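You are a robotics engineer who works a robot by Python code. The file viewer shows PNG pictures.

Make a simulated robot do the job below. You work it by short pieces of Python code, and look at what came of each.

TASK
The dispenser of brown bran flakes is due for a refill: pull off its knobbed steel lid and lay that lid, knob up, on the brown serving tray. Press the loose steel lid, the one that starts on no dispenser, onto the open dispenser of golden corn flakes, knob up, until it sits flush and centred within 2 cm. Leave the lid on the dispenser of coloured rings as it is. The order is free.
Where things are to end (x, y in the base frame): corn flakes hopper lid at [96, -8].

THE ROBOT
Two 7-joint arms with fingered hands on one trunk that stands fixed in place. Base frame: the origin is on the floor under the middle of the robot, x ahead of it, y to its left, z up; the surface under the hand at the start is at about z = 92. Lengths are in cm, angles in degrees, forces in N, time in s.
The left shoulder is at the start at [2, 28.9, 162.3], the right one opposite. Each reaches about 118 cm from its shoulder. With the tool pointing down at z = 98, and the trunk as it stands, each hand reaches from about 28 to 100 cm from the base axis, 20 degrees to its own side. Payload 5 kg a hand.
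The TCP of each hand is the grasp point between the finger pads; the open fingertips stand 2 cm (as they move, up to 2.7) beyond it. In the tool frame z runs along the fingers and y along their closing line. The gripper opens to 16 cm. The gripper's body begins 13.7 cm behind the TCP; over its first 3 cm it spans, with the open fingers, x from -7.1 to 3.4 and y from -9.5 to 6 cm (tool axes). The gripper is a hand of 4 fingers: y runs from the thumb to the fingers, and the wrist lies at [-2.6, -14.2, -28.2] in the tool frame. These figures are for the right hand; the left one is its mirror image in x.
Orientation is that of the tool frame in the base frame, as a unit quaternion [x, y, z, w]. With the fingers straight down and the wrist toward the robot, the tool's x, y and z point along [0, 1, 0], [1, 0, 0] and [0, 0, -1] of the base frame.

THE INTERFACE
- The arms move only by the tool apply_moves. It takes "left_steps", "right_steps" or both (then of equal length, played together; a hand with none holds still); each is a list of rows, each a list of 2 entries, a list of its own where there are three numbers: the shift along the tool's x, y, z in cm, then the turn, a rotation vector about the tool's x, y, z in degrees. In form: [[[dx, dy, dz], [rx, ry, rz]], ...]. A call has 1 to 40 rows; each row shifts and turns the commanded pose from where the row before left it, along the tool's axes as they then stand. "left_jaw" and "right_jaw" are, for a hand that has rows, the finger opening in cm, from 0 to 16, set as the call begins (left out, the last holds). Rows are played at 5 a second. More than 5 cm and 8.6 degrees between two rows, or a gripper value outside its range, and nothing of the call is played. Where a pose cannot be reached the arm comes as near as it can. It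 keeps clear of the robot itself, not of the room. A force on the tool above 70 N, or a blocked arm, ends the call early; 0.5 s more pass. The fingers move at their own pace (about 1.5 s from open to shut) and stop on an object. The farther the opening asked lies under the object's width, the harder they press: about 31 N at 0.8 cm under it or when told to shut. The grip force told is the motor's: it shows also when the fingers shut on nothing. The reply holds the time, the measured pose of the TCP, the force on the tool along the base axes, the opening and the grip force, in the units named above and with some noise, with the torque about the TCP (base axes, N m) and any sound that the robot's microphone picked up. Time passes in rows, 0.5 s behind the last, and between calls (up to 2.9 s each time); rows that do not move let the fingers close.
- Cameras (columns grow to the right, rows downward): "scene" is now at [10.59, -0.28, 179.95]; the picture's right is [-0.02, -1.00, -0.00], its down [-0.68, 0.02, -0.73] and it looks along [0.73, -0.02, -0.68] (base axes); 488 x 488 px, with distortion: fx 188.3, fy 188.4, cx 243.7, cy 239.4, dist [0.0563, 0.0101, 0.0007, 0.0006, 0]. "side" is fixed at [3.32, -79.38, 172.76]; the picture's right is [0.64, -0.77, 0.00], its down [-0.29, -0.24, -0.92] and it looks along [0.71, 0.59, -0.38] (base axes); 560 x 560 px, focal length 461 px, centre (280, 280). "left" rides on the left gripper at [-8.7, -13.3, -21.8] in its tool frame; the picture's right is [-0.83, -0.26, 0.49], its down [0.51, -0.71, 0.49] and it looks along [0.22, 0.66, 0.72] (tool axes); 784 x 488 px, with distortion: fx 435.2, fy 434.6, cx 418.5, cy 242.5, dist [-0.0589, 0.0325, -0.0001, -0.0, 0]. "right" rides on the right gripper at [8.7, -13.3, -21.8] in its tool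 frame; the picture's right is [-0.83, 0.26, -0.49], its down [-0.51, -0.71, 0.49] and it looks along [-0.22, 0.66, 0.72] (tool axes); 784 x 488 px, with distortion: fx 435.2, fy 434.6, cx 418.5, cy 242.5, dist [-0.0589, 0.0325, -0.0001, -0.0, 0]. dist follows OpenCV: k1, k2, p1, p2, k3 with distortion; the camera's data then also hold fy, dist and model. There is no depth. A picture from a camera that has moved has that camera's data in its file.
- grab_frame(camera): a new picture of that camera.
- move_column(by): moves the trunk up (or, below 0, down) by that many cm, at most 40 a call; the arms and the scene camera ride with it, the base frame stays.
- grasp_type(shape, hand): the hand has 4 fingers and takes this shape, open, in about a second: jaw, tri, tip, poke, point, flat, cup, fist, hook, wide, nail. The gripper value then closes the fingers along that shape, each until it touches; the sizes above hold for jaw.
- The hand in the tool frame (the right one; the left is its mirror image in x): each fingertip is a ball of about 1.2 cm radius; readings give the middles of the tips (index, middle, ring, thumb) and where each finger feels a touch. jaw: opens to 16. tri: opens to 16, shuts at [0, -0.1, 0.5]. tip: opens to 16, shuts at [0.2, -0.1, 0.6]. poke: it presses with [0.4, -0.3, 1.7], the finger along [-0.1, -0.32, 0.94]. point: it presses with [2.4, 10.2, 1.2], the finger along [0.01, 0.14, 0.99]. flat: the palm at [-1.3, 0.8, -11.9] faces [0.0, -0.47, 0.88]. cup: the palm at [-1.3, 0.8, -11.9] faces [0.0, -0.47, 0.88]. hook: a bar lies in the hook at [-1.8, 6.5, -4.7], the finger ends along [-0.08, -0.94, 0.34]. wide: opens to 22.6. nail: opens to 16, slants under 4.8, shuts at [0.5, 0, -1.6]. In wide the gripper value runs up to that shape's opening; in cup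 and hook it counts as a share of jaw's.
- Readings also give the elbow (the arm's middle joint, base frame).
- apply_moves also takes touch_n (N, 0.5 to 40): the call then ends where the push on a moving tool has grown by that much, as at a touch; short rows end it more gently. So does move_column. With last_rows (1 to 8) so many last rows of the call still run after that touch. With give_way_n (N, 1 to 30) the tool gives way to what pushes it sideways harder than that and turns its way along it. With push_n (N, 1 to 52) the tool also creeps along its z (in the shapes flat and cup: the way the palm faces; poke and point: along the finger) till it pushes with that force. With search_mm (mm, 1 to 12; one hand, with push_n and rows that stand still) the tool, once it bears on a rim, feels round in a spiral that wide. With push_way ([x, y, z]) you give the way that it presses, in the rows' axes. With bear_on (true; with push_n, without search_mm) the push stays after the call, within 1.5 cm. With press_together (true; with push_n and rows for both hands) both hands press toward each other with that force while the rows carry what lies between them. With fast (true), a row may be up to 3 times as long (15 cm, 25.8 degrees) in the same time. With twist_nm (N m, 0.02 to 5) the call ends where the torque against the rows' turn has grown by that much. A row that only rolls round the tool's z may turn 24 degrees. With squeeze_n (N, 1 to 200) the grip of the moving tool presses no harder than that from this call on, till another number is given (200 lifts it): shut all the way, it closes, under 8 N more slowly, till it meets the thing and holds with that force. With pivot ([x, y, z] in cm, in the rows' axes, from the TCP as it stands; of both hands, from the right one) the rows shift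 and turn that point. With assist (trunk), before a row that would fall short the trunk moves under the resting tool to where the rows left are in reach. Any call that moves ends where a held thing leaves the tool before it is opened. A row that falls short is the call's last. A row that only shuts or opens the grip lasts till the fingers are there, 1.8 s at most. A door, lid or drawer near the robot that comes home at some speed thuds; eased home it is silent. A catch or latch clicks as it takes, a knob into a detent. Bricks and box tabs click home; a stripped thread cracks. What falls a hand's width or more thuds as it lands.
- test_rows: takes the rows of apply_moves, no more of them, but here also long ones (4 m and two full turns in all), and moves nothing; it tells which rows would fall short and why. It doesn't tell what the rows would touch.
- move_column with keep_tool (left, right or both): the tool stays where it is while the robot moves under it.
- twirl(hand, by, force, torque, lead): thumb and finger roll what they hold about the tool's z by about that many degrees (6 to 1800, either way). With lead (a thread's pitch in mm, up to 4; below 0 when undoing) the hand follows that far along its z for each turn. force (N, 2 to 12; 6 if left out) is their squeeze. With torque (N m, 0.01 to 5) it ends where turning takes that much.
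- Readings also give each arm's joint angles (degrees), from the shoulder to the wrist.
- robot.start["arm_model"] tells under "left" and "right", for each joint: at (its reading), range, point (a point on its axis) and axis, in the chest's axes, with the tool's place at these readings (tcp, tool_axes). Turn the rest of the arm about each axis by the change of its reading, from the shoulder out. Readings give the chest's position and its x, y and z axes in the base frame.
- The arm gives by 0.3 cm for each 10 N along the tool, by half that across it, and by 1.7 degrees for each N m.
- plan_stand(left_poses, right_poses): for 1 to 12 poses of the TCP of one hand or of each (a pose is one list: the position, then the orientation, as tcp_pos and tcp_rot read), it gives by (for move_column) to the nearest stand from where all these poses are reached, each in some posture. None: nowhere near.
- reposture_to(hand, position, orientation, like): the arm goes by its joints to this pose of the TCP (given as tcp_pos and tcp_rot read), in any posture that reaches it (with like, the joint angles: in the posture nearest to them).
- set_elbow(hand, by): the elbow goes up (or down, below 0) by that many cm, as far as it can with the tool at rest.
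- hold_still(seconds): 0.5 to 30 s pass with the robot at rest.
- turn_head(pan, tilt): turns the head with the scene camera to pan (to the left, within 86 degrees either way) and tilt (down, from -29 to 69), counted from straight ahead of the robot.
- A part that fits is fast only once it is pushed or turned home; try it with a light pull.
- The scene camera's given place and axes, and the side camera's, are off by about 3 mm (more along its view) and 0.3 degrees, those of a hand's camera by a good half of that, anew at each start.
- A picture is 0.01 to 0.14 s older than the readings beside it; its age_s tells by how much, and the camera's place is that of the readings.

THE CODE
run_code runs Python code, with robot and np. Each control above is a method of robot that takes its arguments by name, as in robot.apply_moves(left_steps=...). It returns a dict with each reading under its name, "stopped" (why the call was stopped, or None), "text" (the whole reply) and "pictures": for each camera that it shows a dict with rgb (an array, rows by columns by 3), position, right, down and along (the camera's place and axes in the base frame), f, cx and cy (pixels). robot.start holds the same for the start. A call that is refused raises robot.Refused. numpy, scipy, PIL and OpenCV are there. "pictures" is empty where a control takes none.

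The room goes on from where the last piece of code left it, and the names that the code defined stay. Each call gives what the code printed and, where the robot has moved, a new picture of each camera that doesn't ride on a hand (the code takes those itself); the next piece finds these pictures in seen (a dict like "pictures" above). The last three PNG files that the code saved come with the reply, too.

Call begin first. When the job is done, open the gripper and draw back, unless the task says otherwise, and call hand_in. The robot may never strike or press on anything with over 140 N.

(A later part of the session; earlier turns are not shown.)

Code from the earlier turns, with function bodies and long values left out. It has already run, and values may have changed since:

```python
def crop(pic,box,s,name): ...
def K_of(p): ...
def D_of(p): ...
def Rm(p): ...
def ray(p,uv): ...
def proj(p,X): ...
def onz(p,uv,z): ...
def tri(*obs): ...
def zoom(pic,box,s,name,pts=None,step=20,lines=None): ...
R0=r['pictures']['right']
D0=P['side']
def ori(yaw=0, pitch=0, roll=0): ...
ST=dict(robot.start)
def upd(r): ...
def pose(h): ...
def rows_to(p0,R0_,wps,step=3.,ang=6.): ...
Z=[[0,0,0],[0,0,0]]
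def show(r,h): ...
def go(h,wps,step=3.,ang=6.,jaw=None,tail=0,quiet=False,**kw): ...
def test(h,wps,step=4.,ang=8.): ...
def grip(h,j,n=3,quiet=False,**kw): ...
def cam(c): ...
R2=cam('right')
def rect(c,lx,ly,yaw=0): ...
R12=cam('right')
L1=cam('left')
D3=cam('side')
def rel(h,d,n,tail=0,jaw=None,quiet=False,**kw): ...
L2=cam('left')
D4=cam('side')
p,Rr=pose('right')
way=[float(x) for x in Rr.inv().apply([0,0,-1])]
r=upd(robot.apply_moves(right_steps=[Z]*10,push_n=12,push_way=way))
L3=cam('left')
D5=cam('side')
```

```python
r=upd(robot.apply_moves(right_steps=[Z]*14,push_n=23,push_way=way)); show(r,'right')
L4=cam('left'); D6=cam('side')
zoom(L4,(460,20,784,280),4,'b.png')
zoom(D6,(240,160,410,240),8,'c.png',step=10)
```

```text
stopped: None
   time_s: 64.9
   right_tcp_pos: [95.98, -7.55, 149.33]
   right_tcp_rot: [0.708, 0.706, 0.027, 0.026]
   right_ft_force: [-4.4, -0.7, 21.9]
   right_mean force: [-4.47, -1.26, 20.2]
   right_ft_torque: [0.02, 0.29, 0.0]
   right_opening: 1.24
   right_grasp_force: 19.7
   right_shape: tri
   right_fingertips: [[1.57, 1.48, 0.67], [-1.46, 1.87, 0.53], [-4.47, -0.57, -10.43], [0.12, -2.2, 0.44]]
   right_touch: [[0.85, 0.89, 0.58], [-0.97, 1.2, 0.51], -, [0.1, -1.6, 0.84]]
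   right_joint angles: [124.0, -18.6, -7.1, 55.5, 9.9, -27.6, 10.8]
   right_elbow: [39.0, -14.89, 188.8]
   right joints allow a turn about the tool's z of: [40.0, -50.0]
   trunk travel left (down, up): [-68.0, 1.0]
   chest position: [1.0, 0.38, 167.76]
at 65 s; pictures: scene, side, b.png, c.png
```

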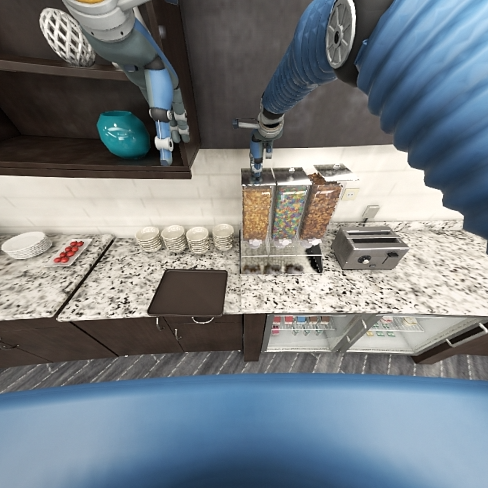

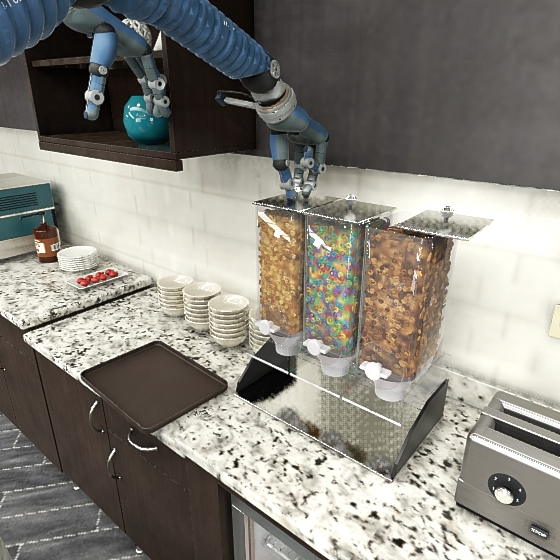

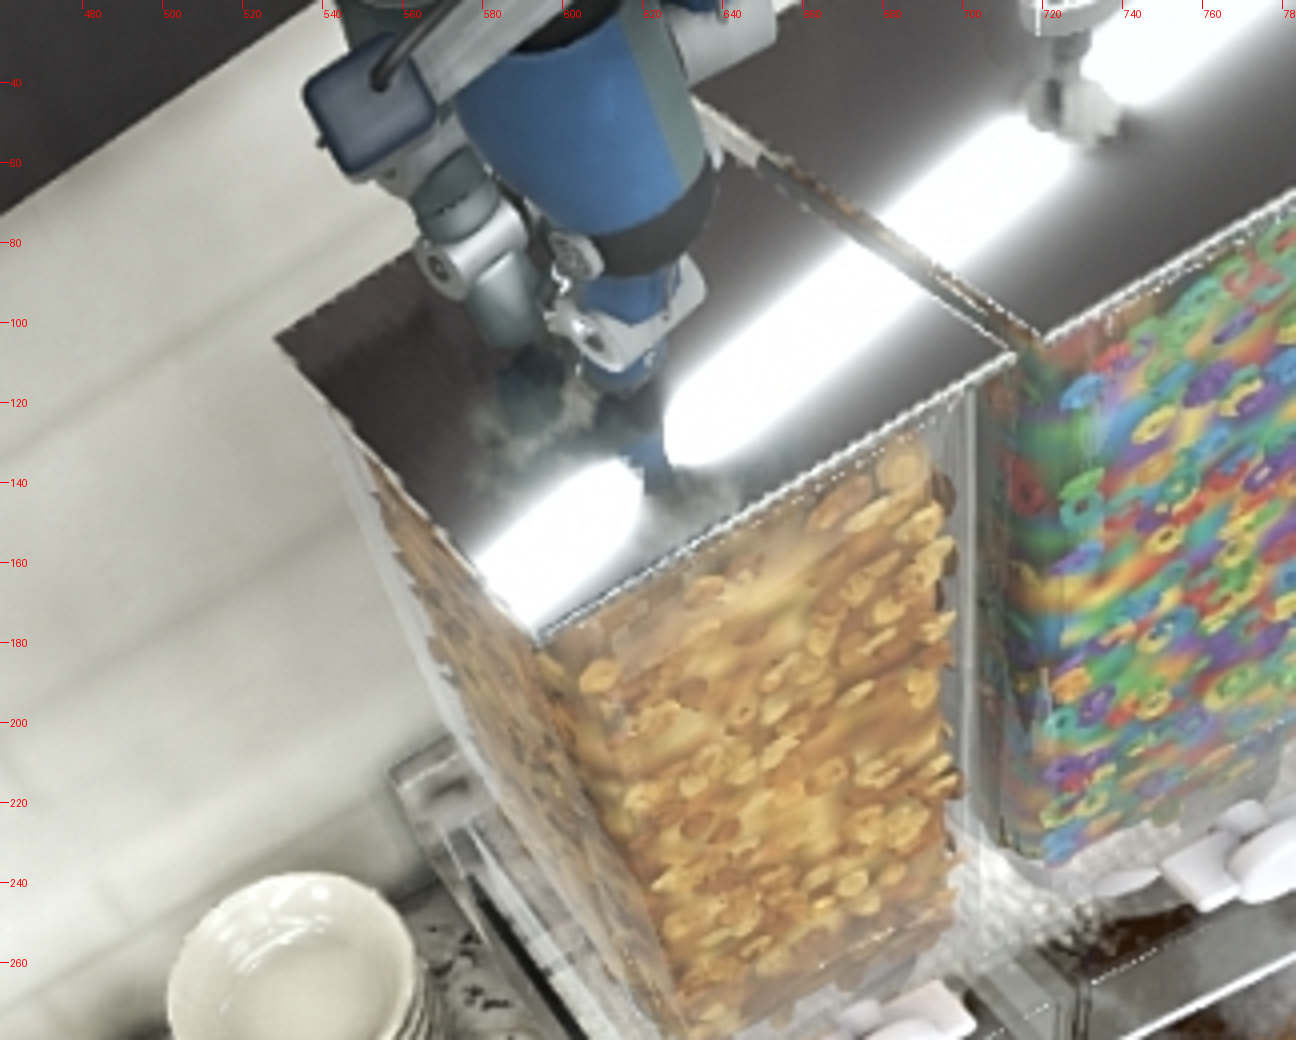

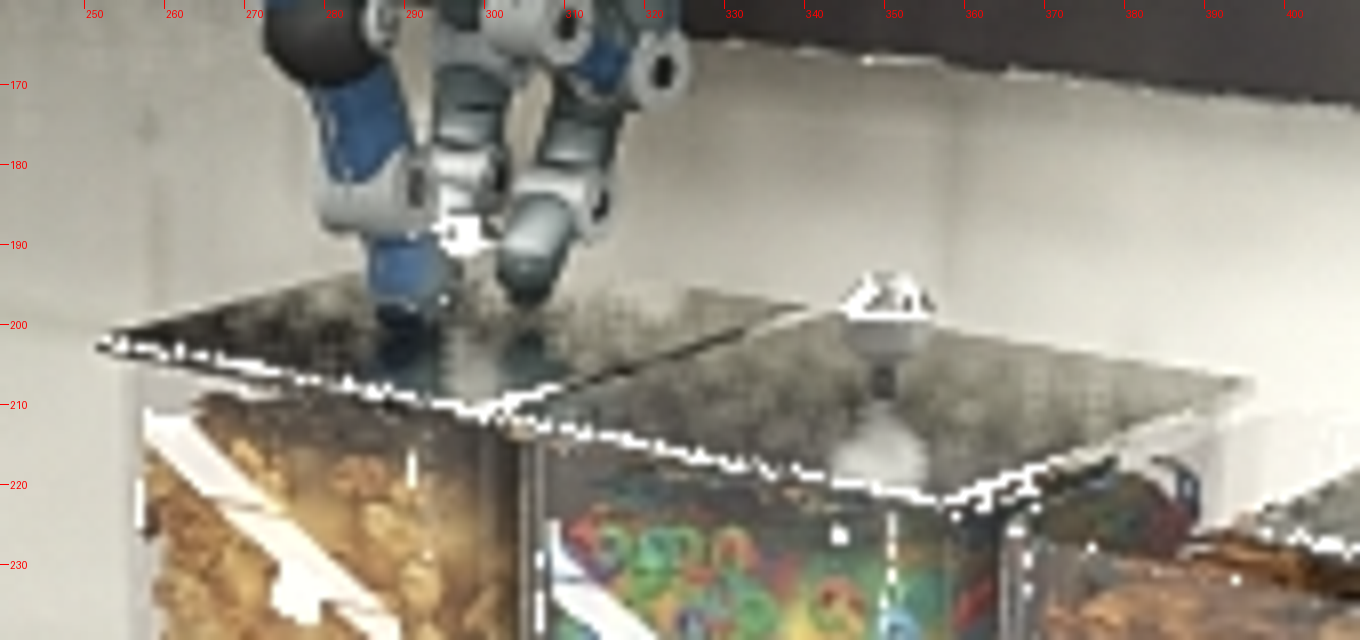

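```python
for i in range(16):
    r=rel('right',[0,0,0.1],1,tail=3,quiet=True)
    print(i,r['right_tcp_pos'],r.get('right_mean force'),r['right_touch'],r['stopped'], [l for l in r['text'].split('\n') if 'sound' in l or 'heard' in l])
    if r['right_mean force'][2]<-4.5 or r['right_tcp_pos'][2]>150.0: break
D7=cam('side'); zoom(D7,(240,160,410,240),8,'c.png',step=10)
```

```text
0 [95.99, -7.53, 149.33] [-2.5, 0.05, 18.15] [[0.94, 0.83, 0.46], [-1.04, 1.21, 0.53], None, [0.05, -1.59, 0.74]] None []
1 [95.97, -7.54, 149.33] [-1.51, -0.22, 17.43] [[0.89, 0.89, 0.47], [-1.05, 1.19, 0.49], None, [0.06, -1.45, 0.85]] None []
2 [95.97, -7.52, 149.33] [-0.91, -1.49, 16.02] [[0.89, 0.9, 0.53], [-1.0, 1.19, 0.51], None, [0.02, -1.54, 0.77]] None []
3 [95.99, -7.52, 149.33] [-1.97, -1.96, 13.5] [[0.94, 0.92, 0.54], [-0.98, 1.19, 0.48], None, [0.03, -1.4, 0.74]] None []
4 [95.99, -7.52, 149.33] [-2.31, -2.35, 12.35] [[0.88, 0.93, 0.52], [-0.98, 1.24, 0.52], None, [-0.03, -1.42, 0.57]] None []
5 [95.99, -7.53, 149.33] [-1.86, -1.23, 11.35] [[0.86, 0.91, 0.48], [-1.04, 1.18, 0.54], None, [0.02, -1.44, 0.6]] None []
6 [95.99, -7.53, 149.34] [-1.79, -0.68, 8.88] [[0.95, 0.85, 0.53], [-0.93, 1.34, 0.55], None, [-0.03, -1.3, 0.62]] None []
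7 [95.98, -7.52, 149.34] [-1.22, -0.81, 7.19] [[0.87, 0.91, 0.41], [-1.0, 1.05, 0.55], None, [-0.11, -1.15, 0.51]] None []
8 [95.95, -7.52, 149.34] [1.08, -1.97, 7.02] [[0.84, 0.84, 0.54], [-0.97, 1.2, 0.5], None, [-0.08, -1.12, 0.49]] None []
9 [95.96, -7.5, 149.35] [0.59, -1.81, 5.12] [[0.91, 0.91, 0.53], [-0.97, 1.27, 0.49], None, [-0.08, -1.13, 0.54]] None []
10 [95.95, -7.49, 149.35] [0.32, -1.75, 4.08] [[0.93, 0.99, 0.51], [-0.97, 1.14, 0.52], None, [-0.05, -1.25, 0.49]] None []
11 [95.97, -7.44, 149.46] [0.57, -0.31, 3.26] [[0.91, 0.89, 0.5], [-1.08, 1.16, 0.51], None, [-0.04, -1.17, 0.51]] None []
12 [95.93, -7.47, 149.46] [0.08, 0.5, 1.37] [[0.91, 0.86, 0.49], [-1.08, 1.14, 0.5], None, [-0.06, -1.28, 0.53]] None []
13 [95.83, -7.47, 149.43] [0.22, -0.27, -0.07] [[0.9, 0.86, 0.5], [-1.05, 1.18, 0.48], None, [-0.11, -1.21, 0.44]] None []
14 [95.89, -7.36, 149.45] [-0.16, -0.36, -1.23] [[0.92, 0.87, 0.46], [-1.03, 1.15, 0.54], None, [-0.07, -1.17, 0.51]] None []
15 [95.98, -7.25, 149.74] [-0.04, -0.41, -1.2] [[0.94, 0.87, 0.56], [-1.0, 1.21, 0.55], None, [-0.11, -1.19, 0.54]] None []
at 79 s; pictures: scene, side, c.png
```

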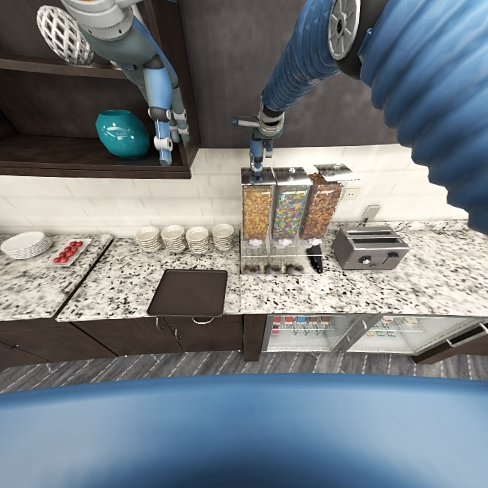

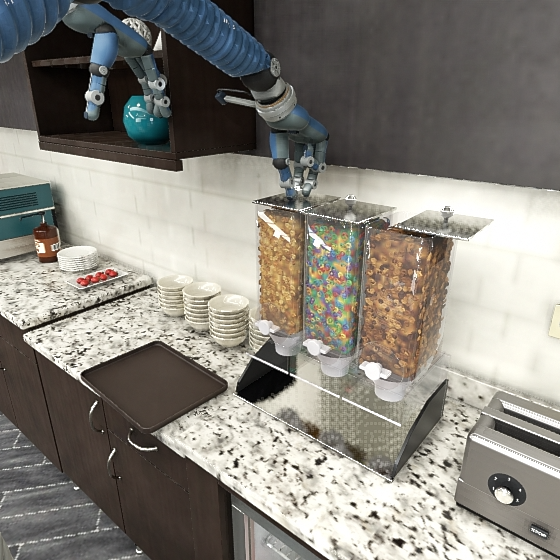

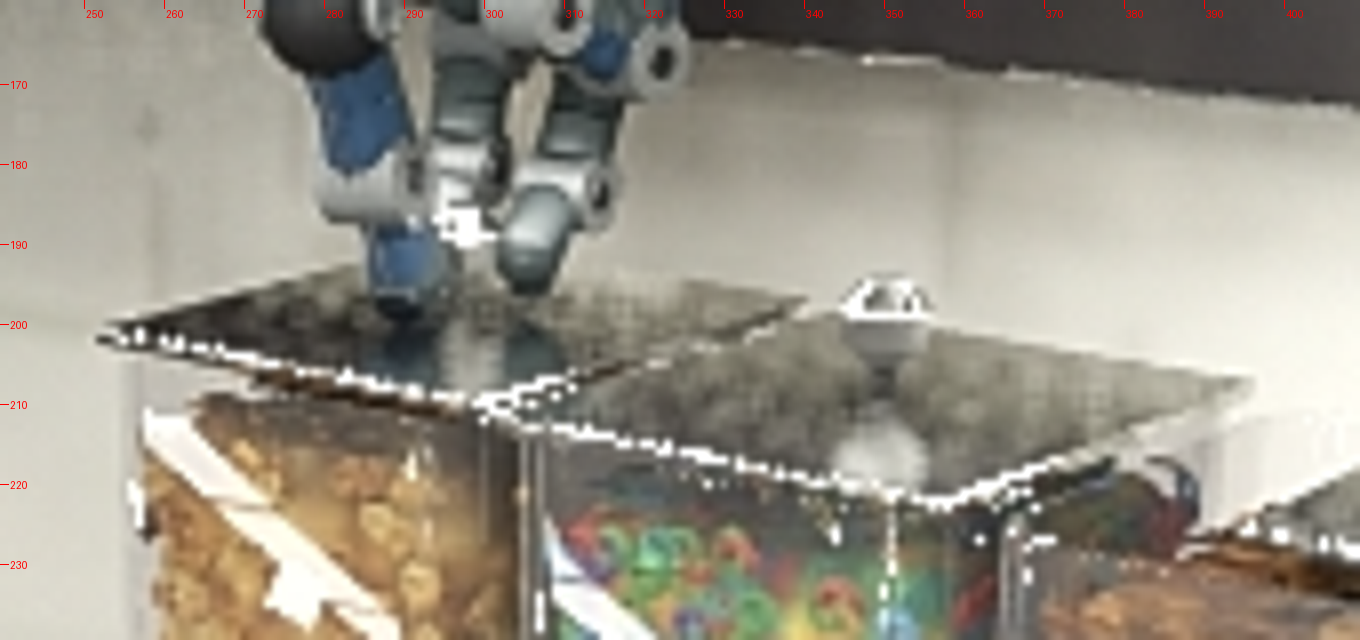

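```python
zoom(R2,(120,290,400,460),5,'a.png',step=10)
zoom(D0,(245,305,405,395),8,'b.png',step=10)
zoom(R0,(50,240,330,410),5,'c.png',step=10)
```

```text
at 79 s; pictures: a.png, b.png, c.png
```

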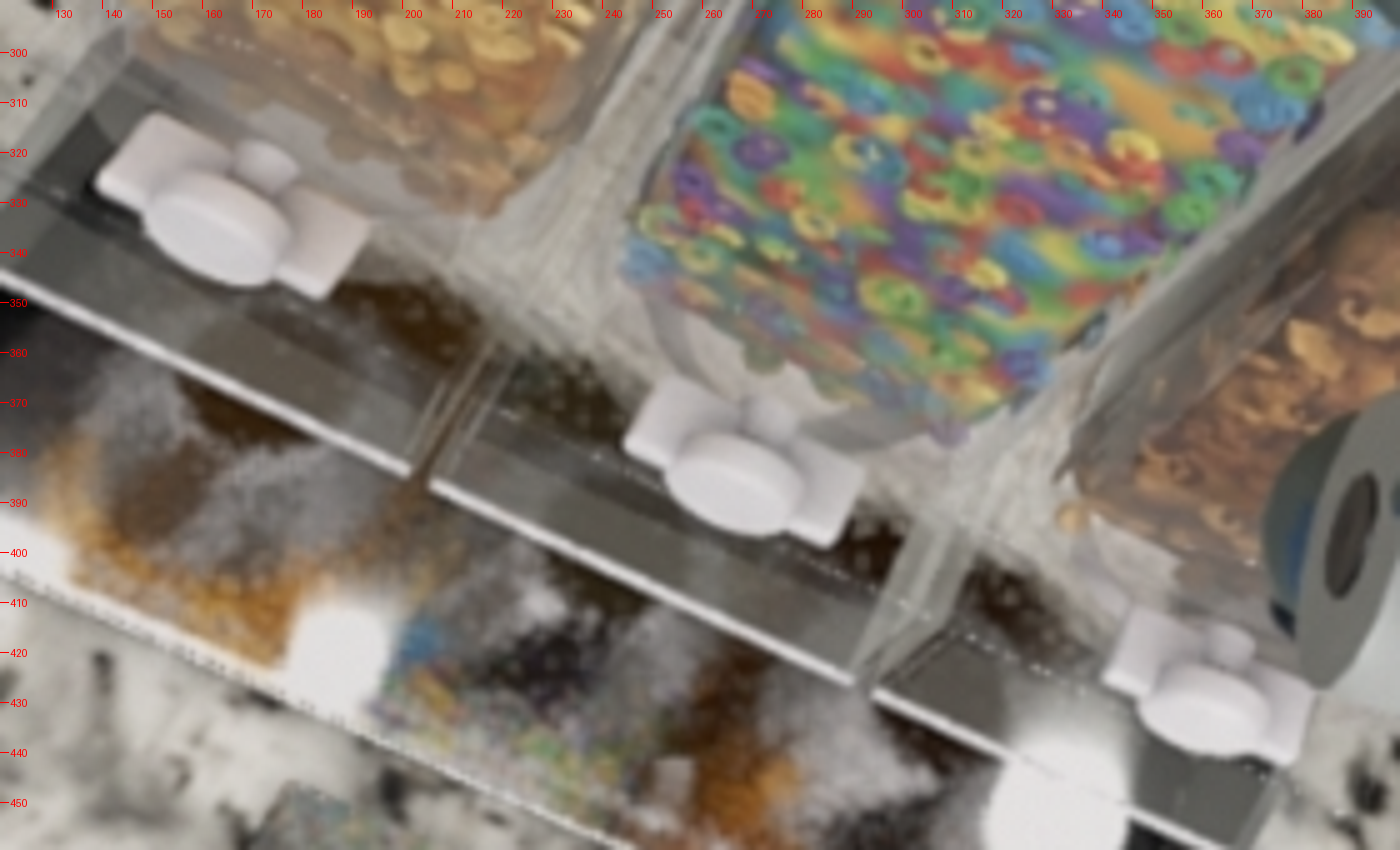

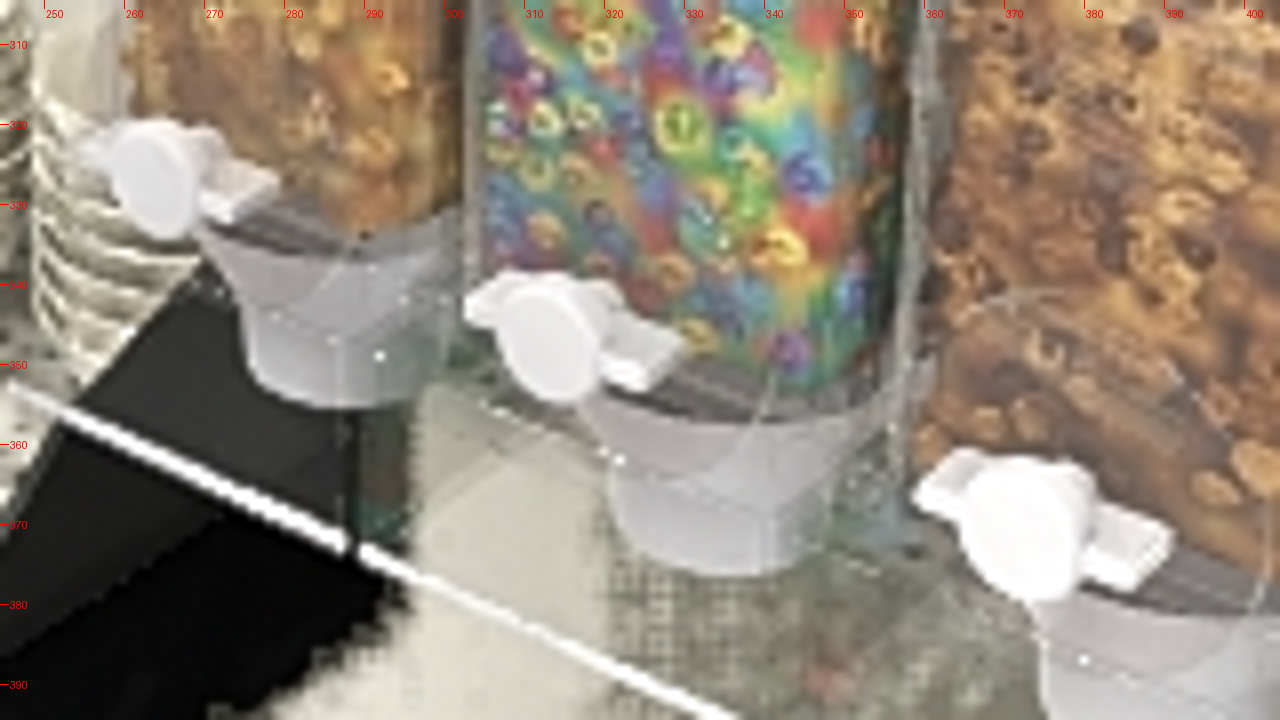

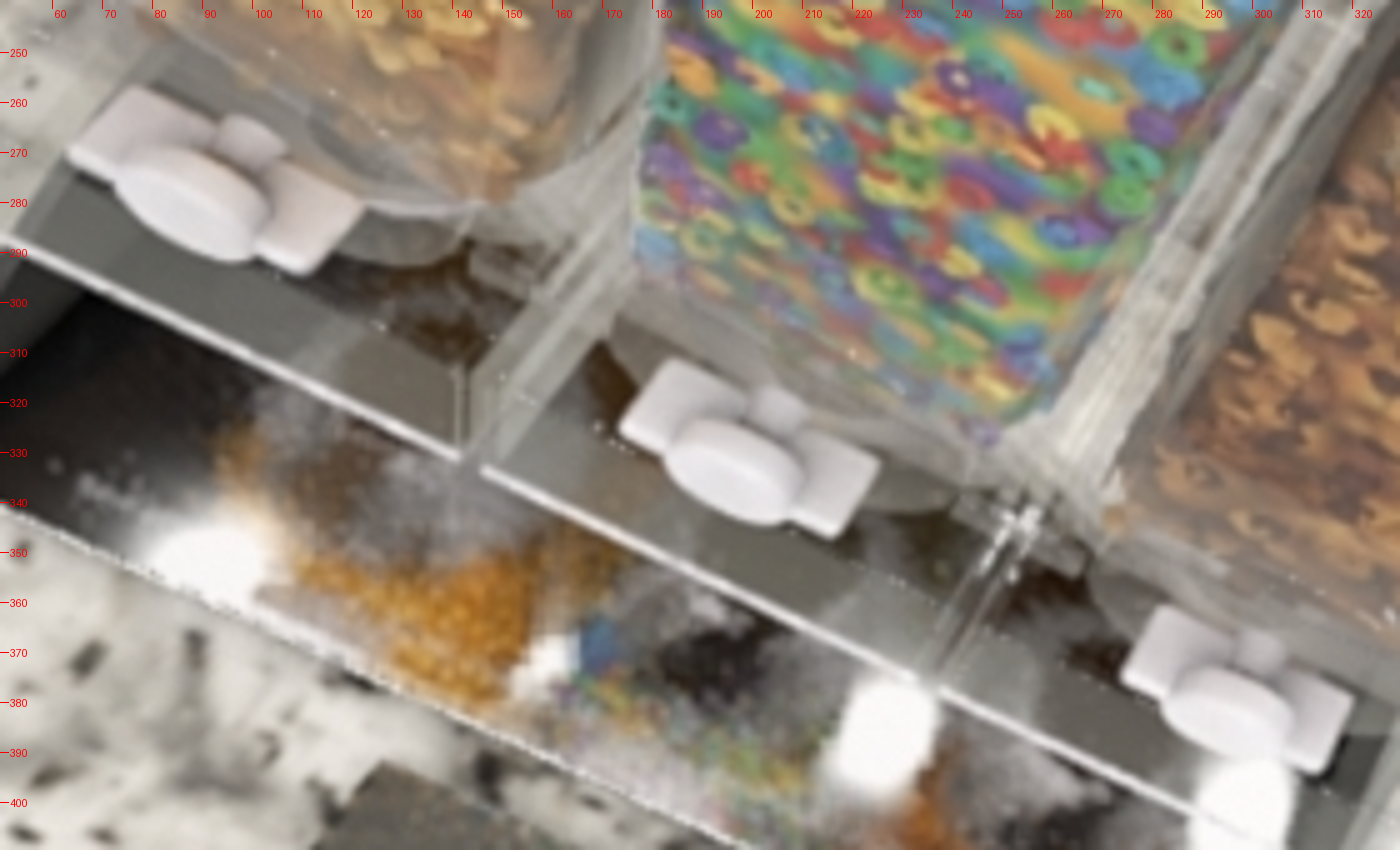

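```python
for a,b,c in [((162,338),(263.3,327.5),(86.5,283)),((265.5,388.5),(312.3,348),(195.3,336)),((360,433.5),(372,372),(294,384.5))]:
    print(tri((R2,a),(D0,b),(R0,c)))
for uv in [(593.5,179),(713.5,108),(527.5,104)]: print('corn lid',onz(L4,uv,146.8))
print('rings FL',onz(L4,(720,104),146.8))
```

```text
(array([ 82.72,  -7.29, 115.19]), [0.16, 0.09, 0.08])
(array([ 82.82, -23.27, 115.11]), [0.2, 0.22, 0.06])
(array([ 82.91, -39.43, 115.12]), [0.18, 0.13, 0.07])
corn lid [ 87.42895368  -0.52954316 146.8       ]
corn lid [ 87.521816   -15.66675305 146.8       ]
corn lid [105.66217169  -0.32171921 146.8       ]
rings FL [ 87.54639   -16.4526895 146.8      ]
at 79 s; pictures: none, as the robot has not moved
```

```python
r=rel('right',[0,-0.12,-0.7],5,touch_n=4,quiet=True); print(r['right_tcp_pos'],r['stopped'])
p,Rr=pose('right')
way=[float(x) for x in Rr.inv().apply([0,0,-1])]
r=upd(robot.apply_moves(right_steps=[Z]*20,push_n=36,push_way=way)); show(r,'right')
L5=cam('left'); D8=cam('side')
zoom(L5,(460,20,784,280),4,'b.png')
zoom(D8,(240,160,410,240),8,'c.png',step=10)
```

```text
[95.87, -7.41, 149.37] stopped in row 5 (right hand): the force on the tool changed by as much as was asked; the commanded pose now lies on the row's line, as far along as the tool got
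stopped: None
   time_s: 85.0
   right_tcp_pos: [95.93, -7.38, 149.37]
   right_tcp_rot: [0.708, 0.706, 0.027, 0.023]
   right_ft_force: [-8.1, -2.4, 34.2]
   right_mean force: [-7.77, -1.94, 30.01]
   right_ft_torque: [0.07, 0.67, -0.01]
   right_opening: 1.28
   right_grasp_force: 19.8
   right_shape: tri
   right_fingertips: [[1.57, 1.48, 0.67], [-1.6, 1.96, 0.62], [-4.47, -0.57, -10.43], [0.12, -2.2, 0.44]]
   right_touch: [[0.91, 0.94, 0.43], [-0.97, 1.25, 0.53], -, [0.21, -1.92, 1.21]]
   right_joint angles: [123.2, -18.2, -6.9, 54.1, 9.6, -28.5, 10.8]
   right_elbow: [39.24, -15.35, 188.16]
   right joints allow a turn about the tool's z of: [40.0, -50.0]
   trunk travel left (down, up): [-68.0, 1.0]
   chest position: [0.68, 0.24, 167.84]
at 85 s; pictures: scene, side, b.png, c.png
```

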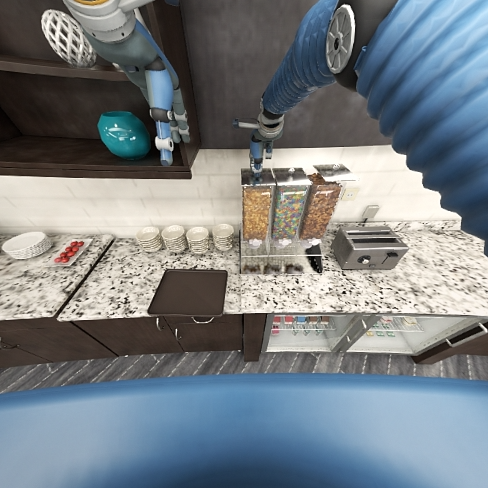

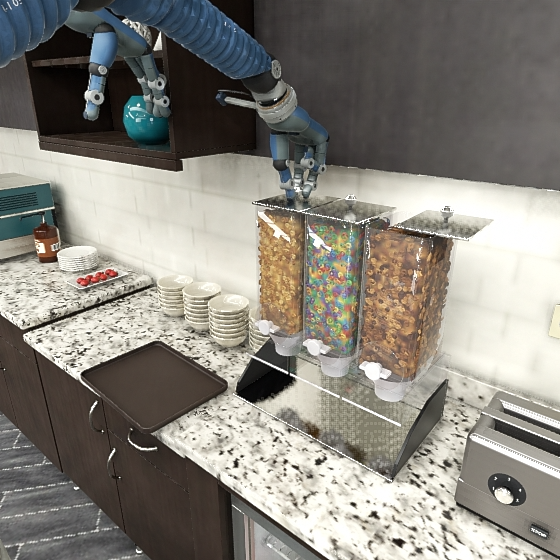

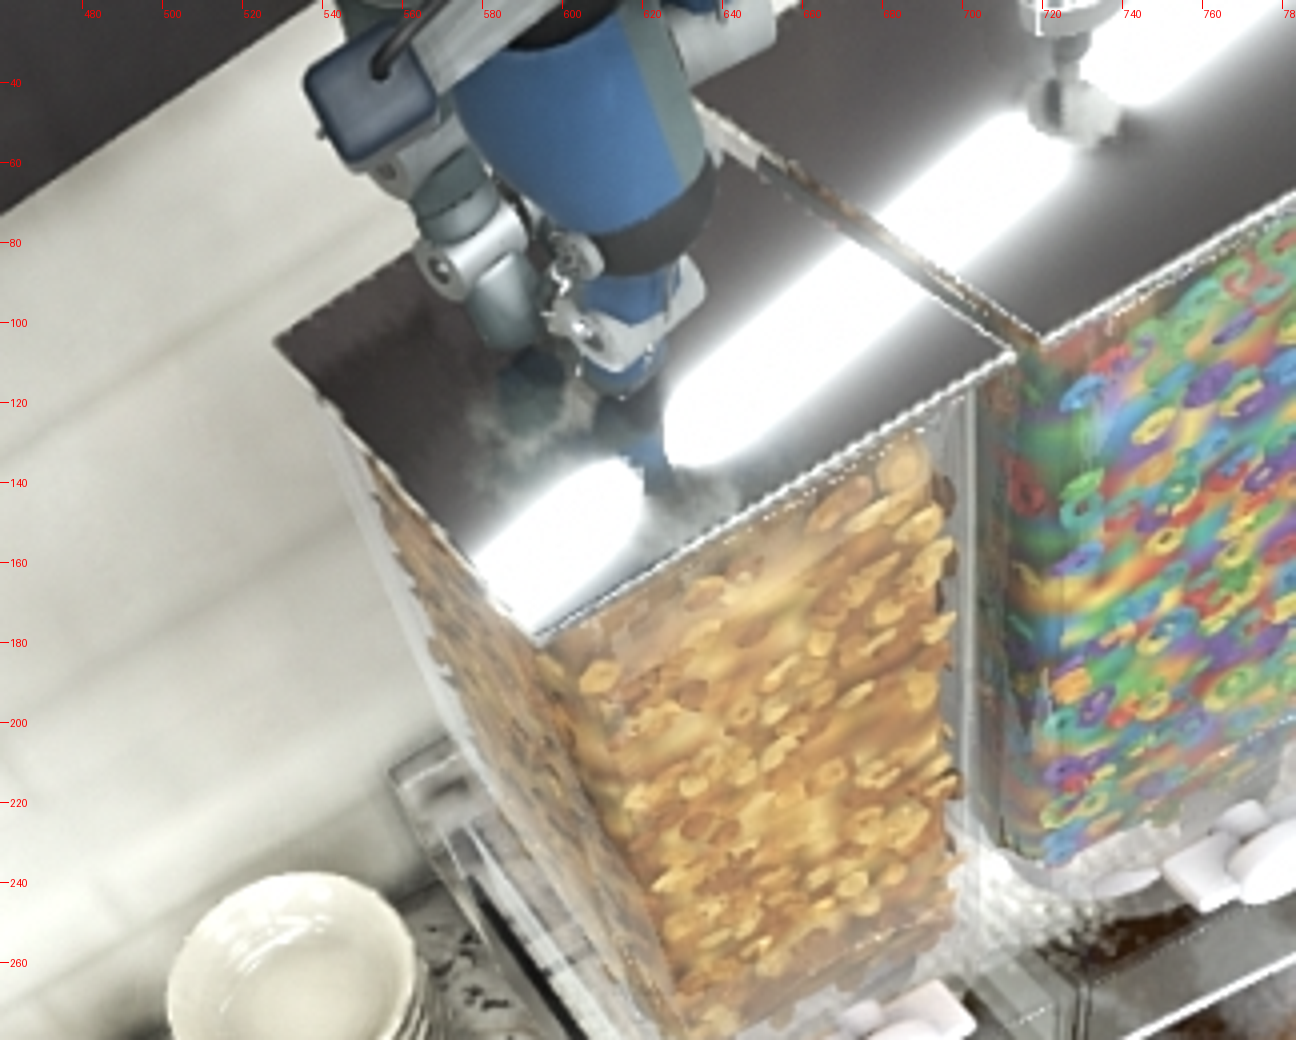

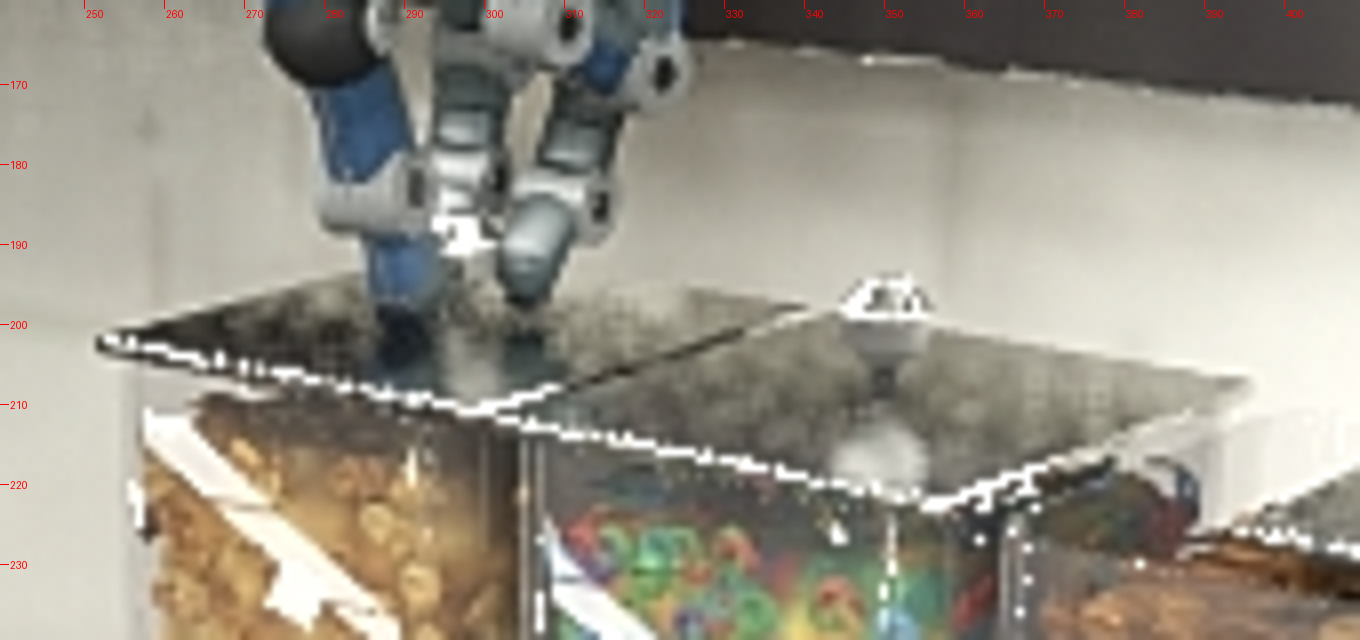

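```python
def ease(h,until=-4.5,zmax=149.75,n=40):
    for i in range(n):
        f=ST.get(h+'_mean force',ST[h+'_ft_force'])[2]
        d=0.4 if f>12 else (0.2 if f>4 else 0.1)
        r=rel(h,[0,0,d],1,tail=3,quiet=True)
        extra=[l for l in r['text'].split('\n') if not any(l.startswith(k) for k in ('left','right','time','trunk','chest','head'))]
        print(i,r[h+'_tcp_pos'],r.get(h+'_mean force'),r['stopped'],extra)
        if r[h+'_mean force'][2]<until or r[h+'_tcp_pos'][2]>zmax: break
ease('right')
D9=cam('side'); zoom(D9,(240,160,410,240),8,'c.png',step=10)
```

```text
0 [96.15, -7.41, 149.37] [-3.76, -1.09, 26.67] None []
1 [96.17, -7.41, 149.37] [-4.01, -1.74, 21.9] None []
2 [96.15, -7.41, 149.38] [-1.74, -0.95, 15.34] None []
3 [96.13, -7.41, 149.39] [0.16, -0.39, 9.7] None []
4 [96.11, -7.4, 149.4] [1.41, -1.29, 6.48] None []
5 [96.0, -7.59, 149.34] [1.52, 0.47, 4.1] None []
6 [95.88, -7.44, 149.44] [0.82, 0.09, 1.82] None []
7 [95.9, -7.46, 149.44] [-0.39, 0.15, 0.62] None []
8 [95.94, -7.43, 149.35] [0.21, 0.29, -1.35] None []
9 [95.99, -7.39, 149.7] [0.01, -0.15, -1.29] None []
10 [95.94, -7.43, 149.71] [0.42, -0.21, -1.51] None []
11 [96.02, -7.46, 149.69] [-0.03, 0.14, -1.47] None []
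12 [95.97, -7.41, 149.83] [-0.17, -0.1, -1.54] None []
at 97 s; pictures: scene, side, c.png
```

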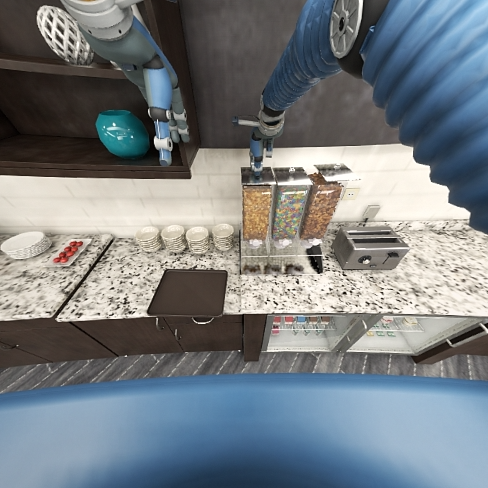

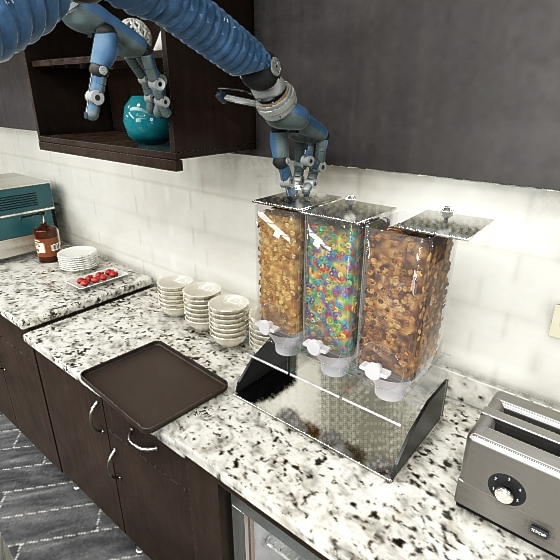

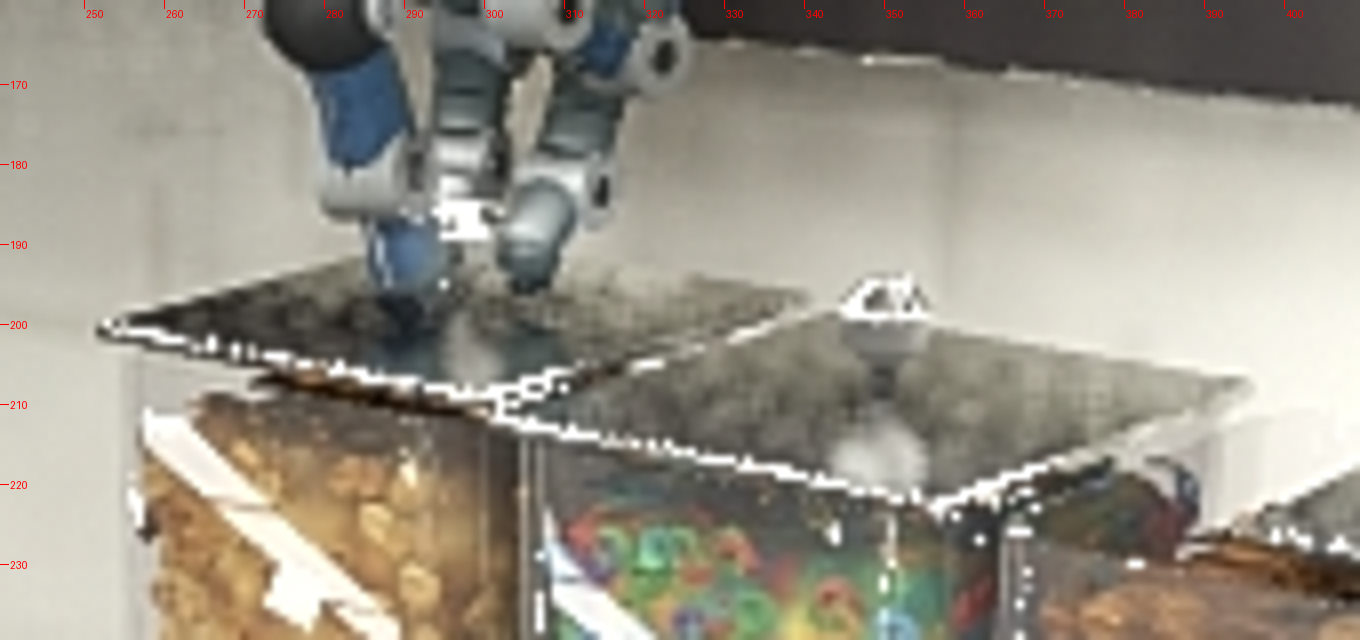

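```python
r=rel('right',[0,0,-0.9],6,touch_n=4,quiet=True); print(r['right_tcp_pos'],r['stopped'])
p,Rr=pose('right')
way=[float(x) for x in Rr.inv().apply([0,0,-1])]
r=upd(robot.apply_moves(right_steps=[Z]*25,push_n=49,push_way=way)); show(r,'right')
L6=cam('left'); D10=cam('side')
zoom(L6,(460,20,784,280),4,'b.png')
zoom(D10,(240,160,410,240),8,'c.png',step=10)
ease('right',zmax=149.65)
```

```text
[95.75, -7.49, 149.46] stopped in row 6 (right hand): the force on the tool changed by as much as was asked; the commanded pose now lies on the row's line, as far along as the tool got
stopped: None
   time_s: 103.8
   right_tcp_pos: [96.03, -7.48, 149.28]
   right_tcp_rot: [0.706, 0.707, 0.026, 0.02]
   right_ft_force: [-12.5, 0.2, 47.4]
   right_mean force: [-9.84, -0.5, 41.16]
   right_ft_torque: [0.18, 1.07, 0.06]
   right_opening: 1.32
   right_grasp_force: 20.3
   right_shape: tri
   right_fingertips: [[1.57, 1.48, 0.67], [-1.51, 1.86, 0.54], [-4.47, -0.57, -10.43], [0.12, -2.2, 0.44]]
   right_touch: [[0.92, 0.8, 0.48], [-1.01, 1.23, 0.52], -, [0.24, -2.09, 1.39]]
   right_joint angles: [122.4, -17.7, -6.7, 52.8, 9.3, -29.3, 10.8]
   right_elbow: [39.74, -15.78, 187.73]
   right joints allow a turn about the tool's z of: [50.0, -50.0]
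   trunk travel left (down, up): [-68.0, 1.0]
   chest position: [0.44, 0.3, 167.71]
0 [96.17, -7.41, 149.25] [-5.29, -0.04, 39.73] None []
1 [96.17, -7.4, 149.25] [-3.22, -1.05, 35.68] None []
2 [96.16, -7.4, 149.25] [-2.88, -0.6, 29.93] None []
3 [96.15, -7.4, 149.26] [-1.3, -0.94, 23.76] None []
4 [96.14, -7.4, 149.27] [0.42, -1.43, 18.11] None []
5 [96.24, -7.41, 149.35] [2.12, -1.45, 11.3] None []
6 [96.25, -7.4, 149.35] [1.78, -0.99, 7.82] None []
7 [95.94, -7.38, 149.39] [1.92, -0.73, 4.95] None []
8 [95.94, -7.37, 149.39] [0.91, 0.14, 2.57] None []
9 [95.84, -7.42, 149.45] [0.5, -0.47, 2.37] None []
10 [95.85, -7.39, 149.46] [-0.29, -0.33, 0.65] None []
11 [95.91, -7.38, 149.53] [0.05, 0.27, -1.41] None []
12 [95.95, -7.51, 149.49] [-0.05, -0.04, -1.6] None []
13 [95.96, -7.47, 149.62] [0.03, -0.06, -1.5] None []
14 [96.07, -7.44, 149.74] [-0.08, -0.33, -1.19] None []
at 117 s; pictures: scene, side, b.png, c.png
```

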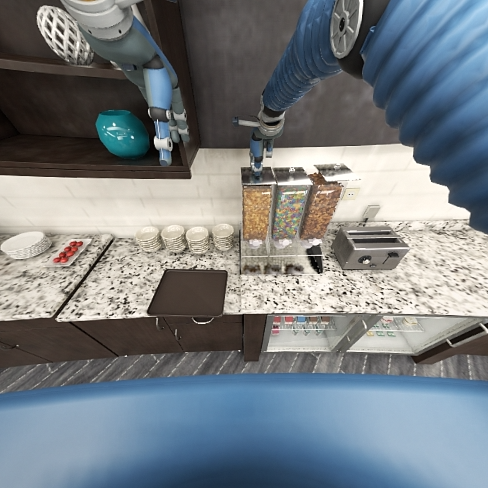

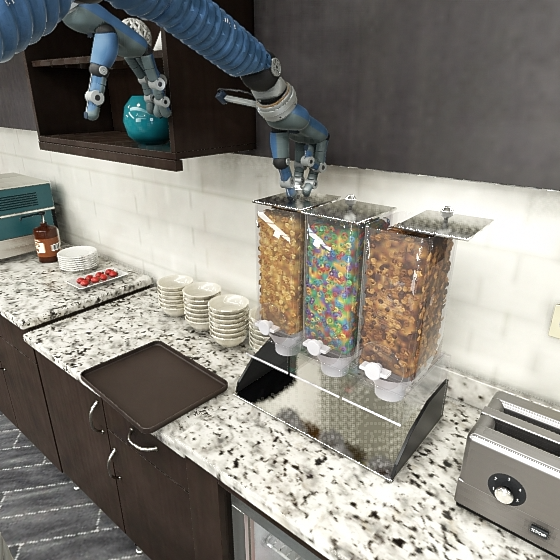

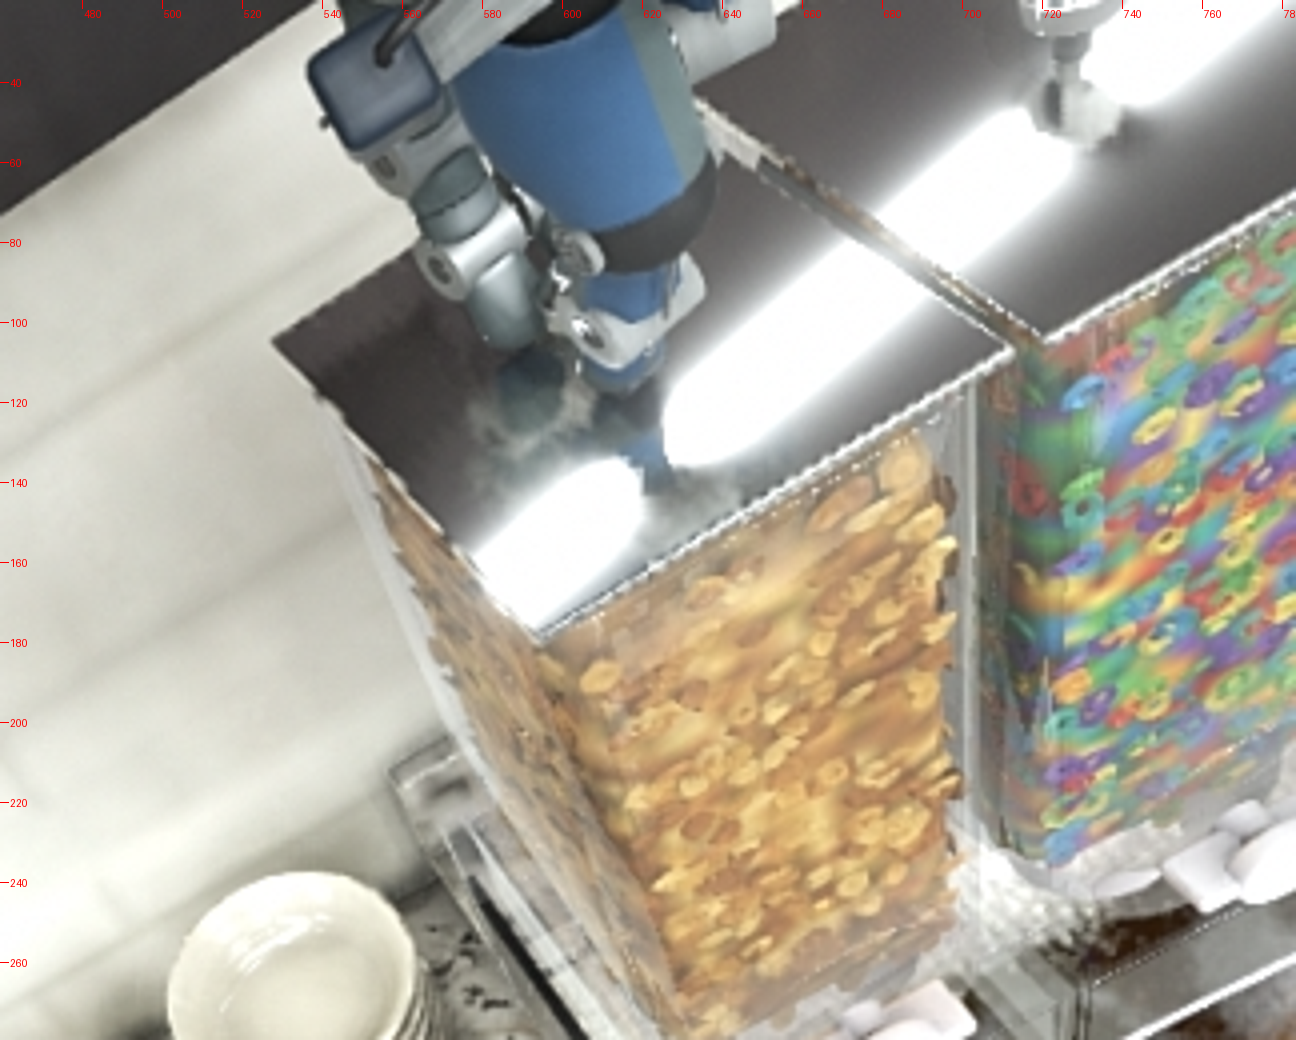

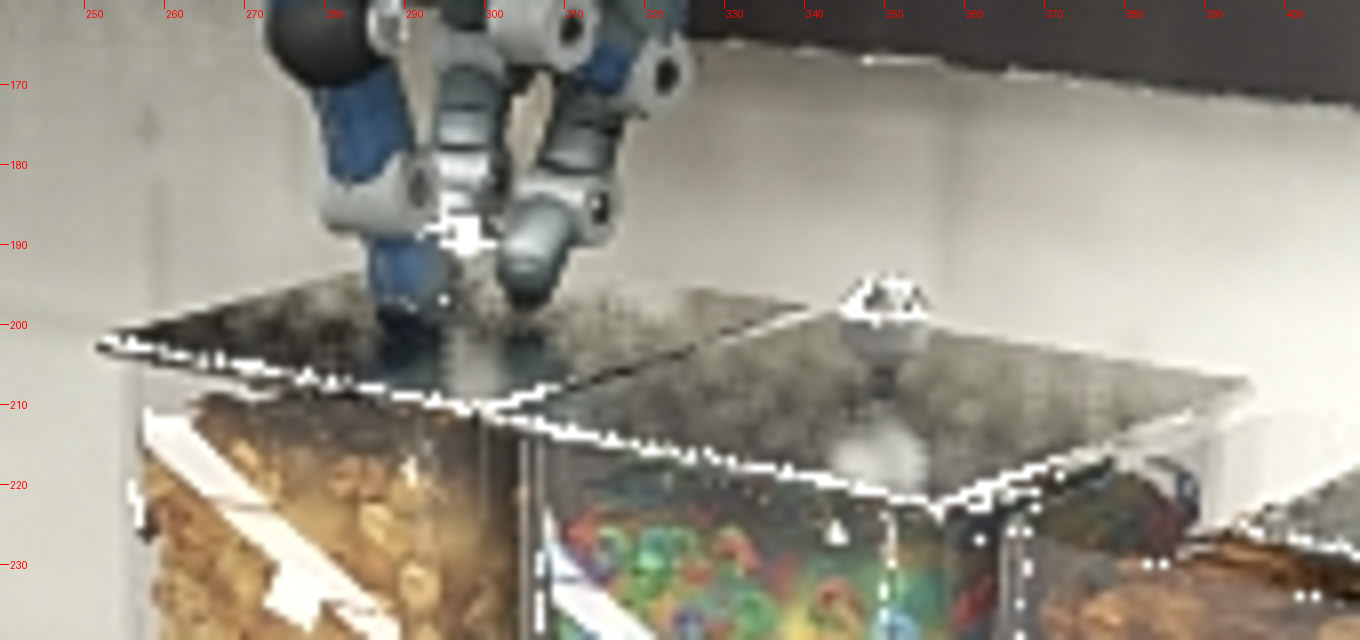

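```python
r=rel('right',[0,0,-0.7],6,touch_n=2.5,quiet=True); print(r['right_tcp_pos'],r['right_ft_force'],r['stopped'])
r=grip('right',4.6,n=6)
L7=cam('left'); zoom(L7,(460,20,784,280),4,'a.png')
p,Rr=pose('right')
way=[float(x) for x in Rr.inv().apply([0,0,-1])]
r=upd(robot.apply_moves(right_steps=[Z]*16,push_n=28,push_way=way)); show(r,'right')
L8=cam('left'); D11=cam('side')
zoom(L8,(460,20,784,280),4,'b.png')
zoom(D11,(240,160,410,240),8,'c.png',step=10)
```

```text
[95.97, -7.53, 149.4] [-0.3, -0.1, 0.7] stopped in row 6 (right hand): the force on the tool changed by as much as was asked; the commanded pose now lies on the row's line, as far along as the tool got
stopped: None
   time_s: 121.6
   right_tcp_pos: [96.06, -7.45, 149.47]
   right_tcp_rot: [0.708, 0.706, 0.024, 0.023]
   right_ft_force: [-0.3, 0.1, 3.1]
   right_mean force: [-0.21, 0.06, 2.03]
   right_ft_torque: [0.03, 0.22, 0.04]
   right_opening: 4.57
   right_grasp_force: 0.1
   right_shape: tri
   right_fingertips: [[1.45, 3.43, 0.6], [-1.46, 3.44, 0.6], [-4.54, -1.09, -8.67], [0.0, -3.7, 0.53]]
   right_touch: [-, -, -, [0.62, -4.29, 2.07]]
   right_joint angles: [124.6, -18.4, -6.4, 56.1, 9.3, -27.9, 10.9]
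   right_elbow: [39.11, -15.28, 189.39]
   right joints allow a turn about the tool's z of: [40.0, -50.0]
   trunk travel left (down, up): [-68.0, 1.0]
   chest position: [1.35, 0.27, 167.75]
stopped: None
   time_s: 125.0
   right_tcp_pos: [95.97, -7.39, 149.42]
   right_tcp_rot: [0.708, 0.706, 0.021, 0.016]
   right_ft_force: [-1.2, -0.6, 27.7]
   right_mean force: [-2.38, -0.24, 24.63]
   right_ft_torque: [0.2, 1.21, 0.04]
   right_opening: 4.69
   right_grasp_force: 0.0
   right_shape: tri
   right_fingertips: [[1.45, 3.43, 0.6], [-1.46, 3.44, 0.6], [-4.54, -1.09, -8.67], [0.0, -3.7, 0.53]]
   right_touch: [-, -, -, [0.58, -4.34, 2.03]]
   right_joint angles: [123.0, -17.6, -6.4, 53.1, 9.1, -30.2, 10.8]
   right_elbow: [39.93, -15.89, 188.26]
   right joints allow a turn about the tool's z of: [50.0, -50.0]
   trunk travel left (down, up): [-68.0, 1.0]
   chest position: [0.97, 0.33, 167.73]
at 125 s; pictures: scene, side, a.png, b.png, c.png
```

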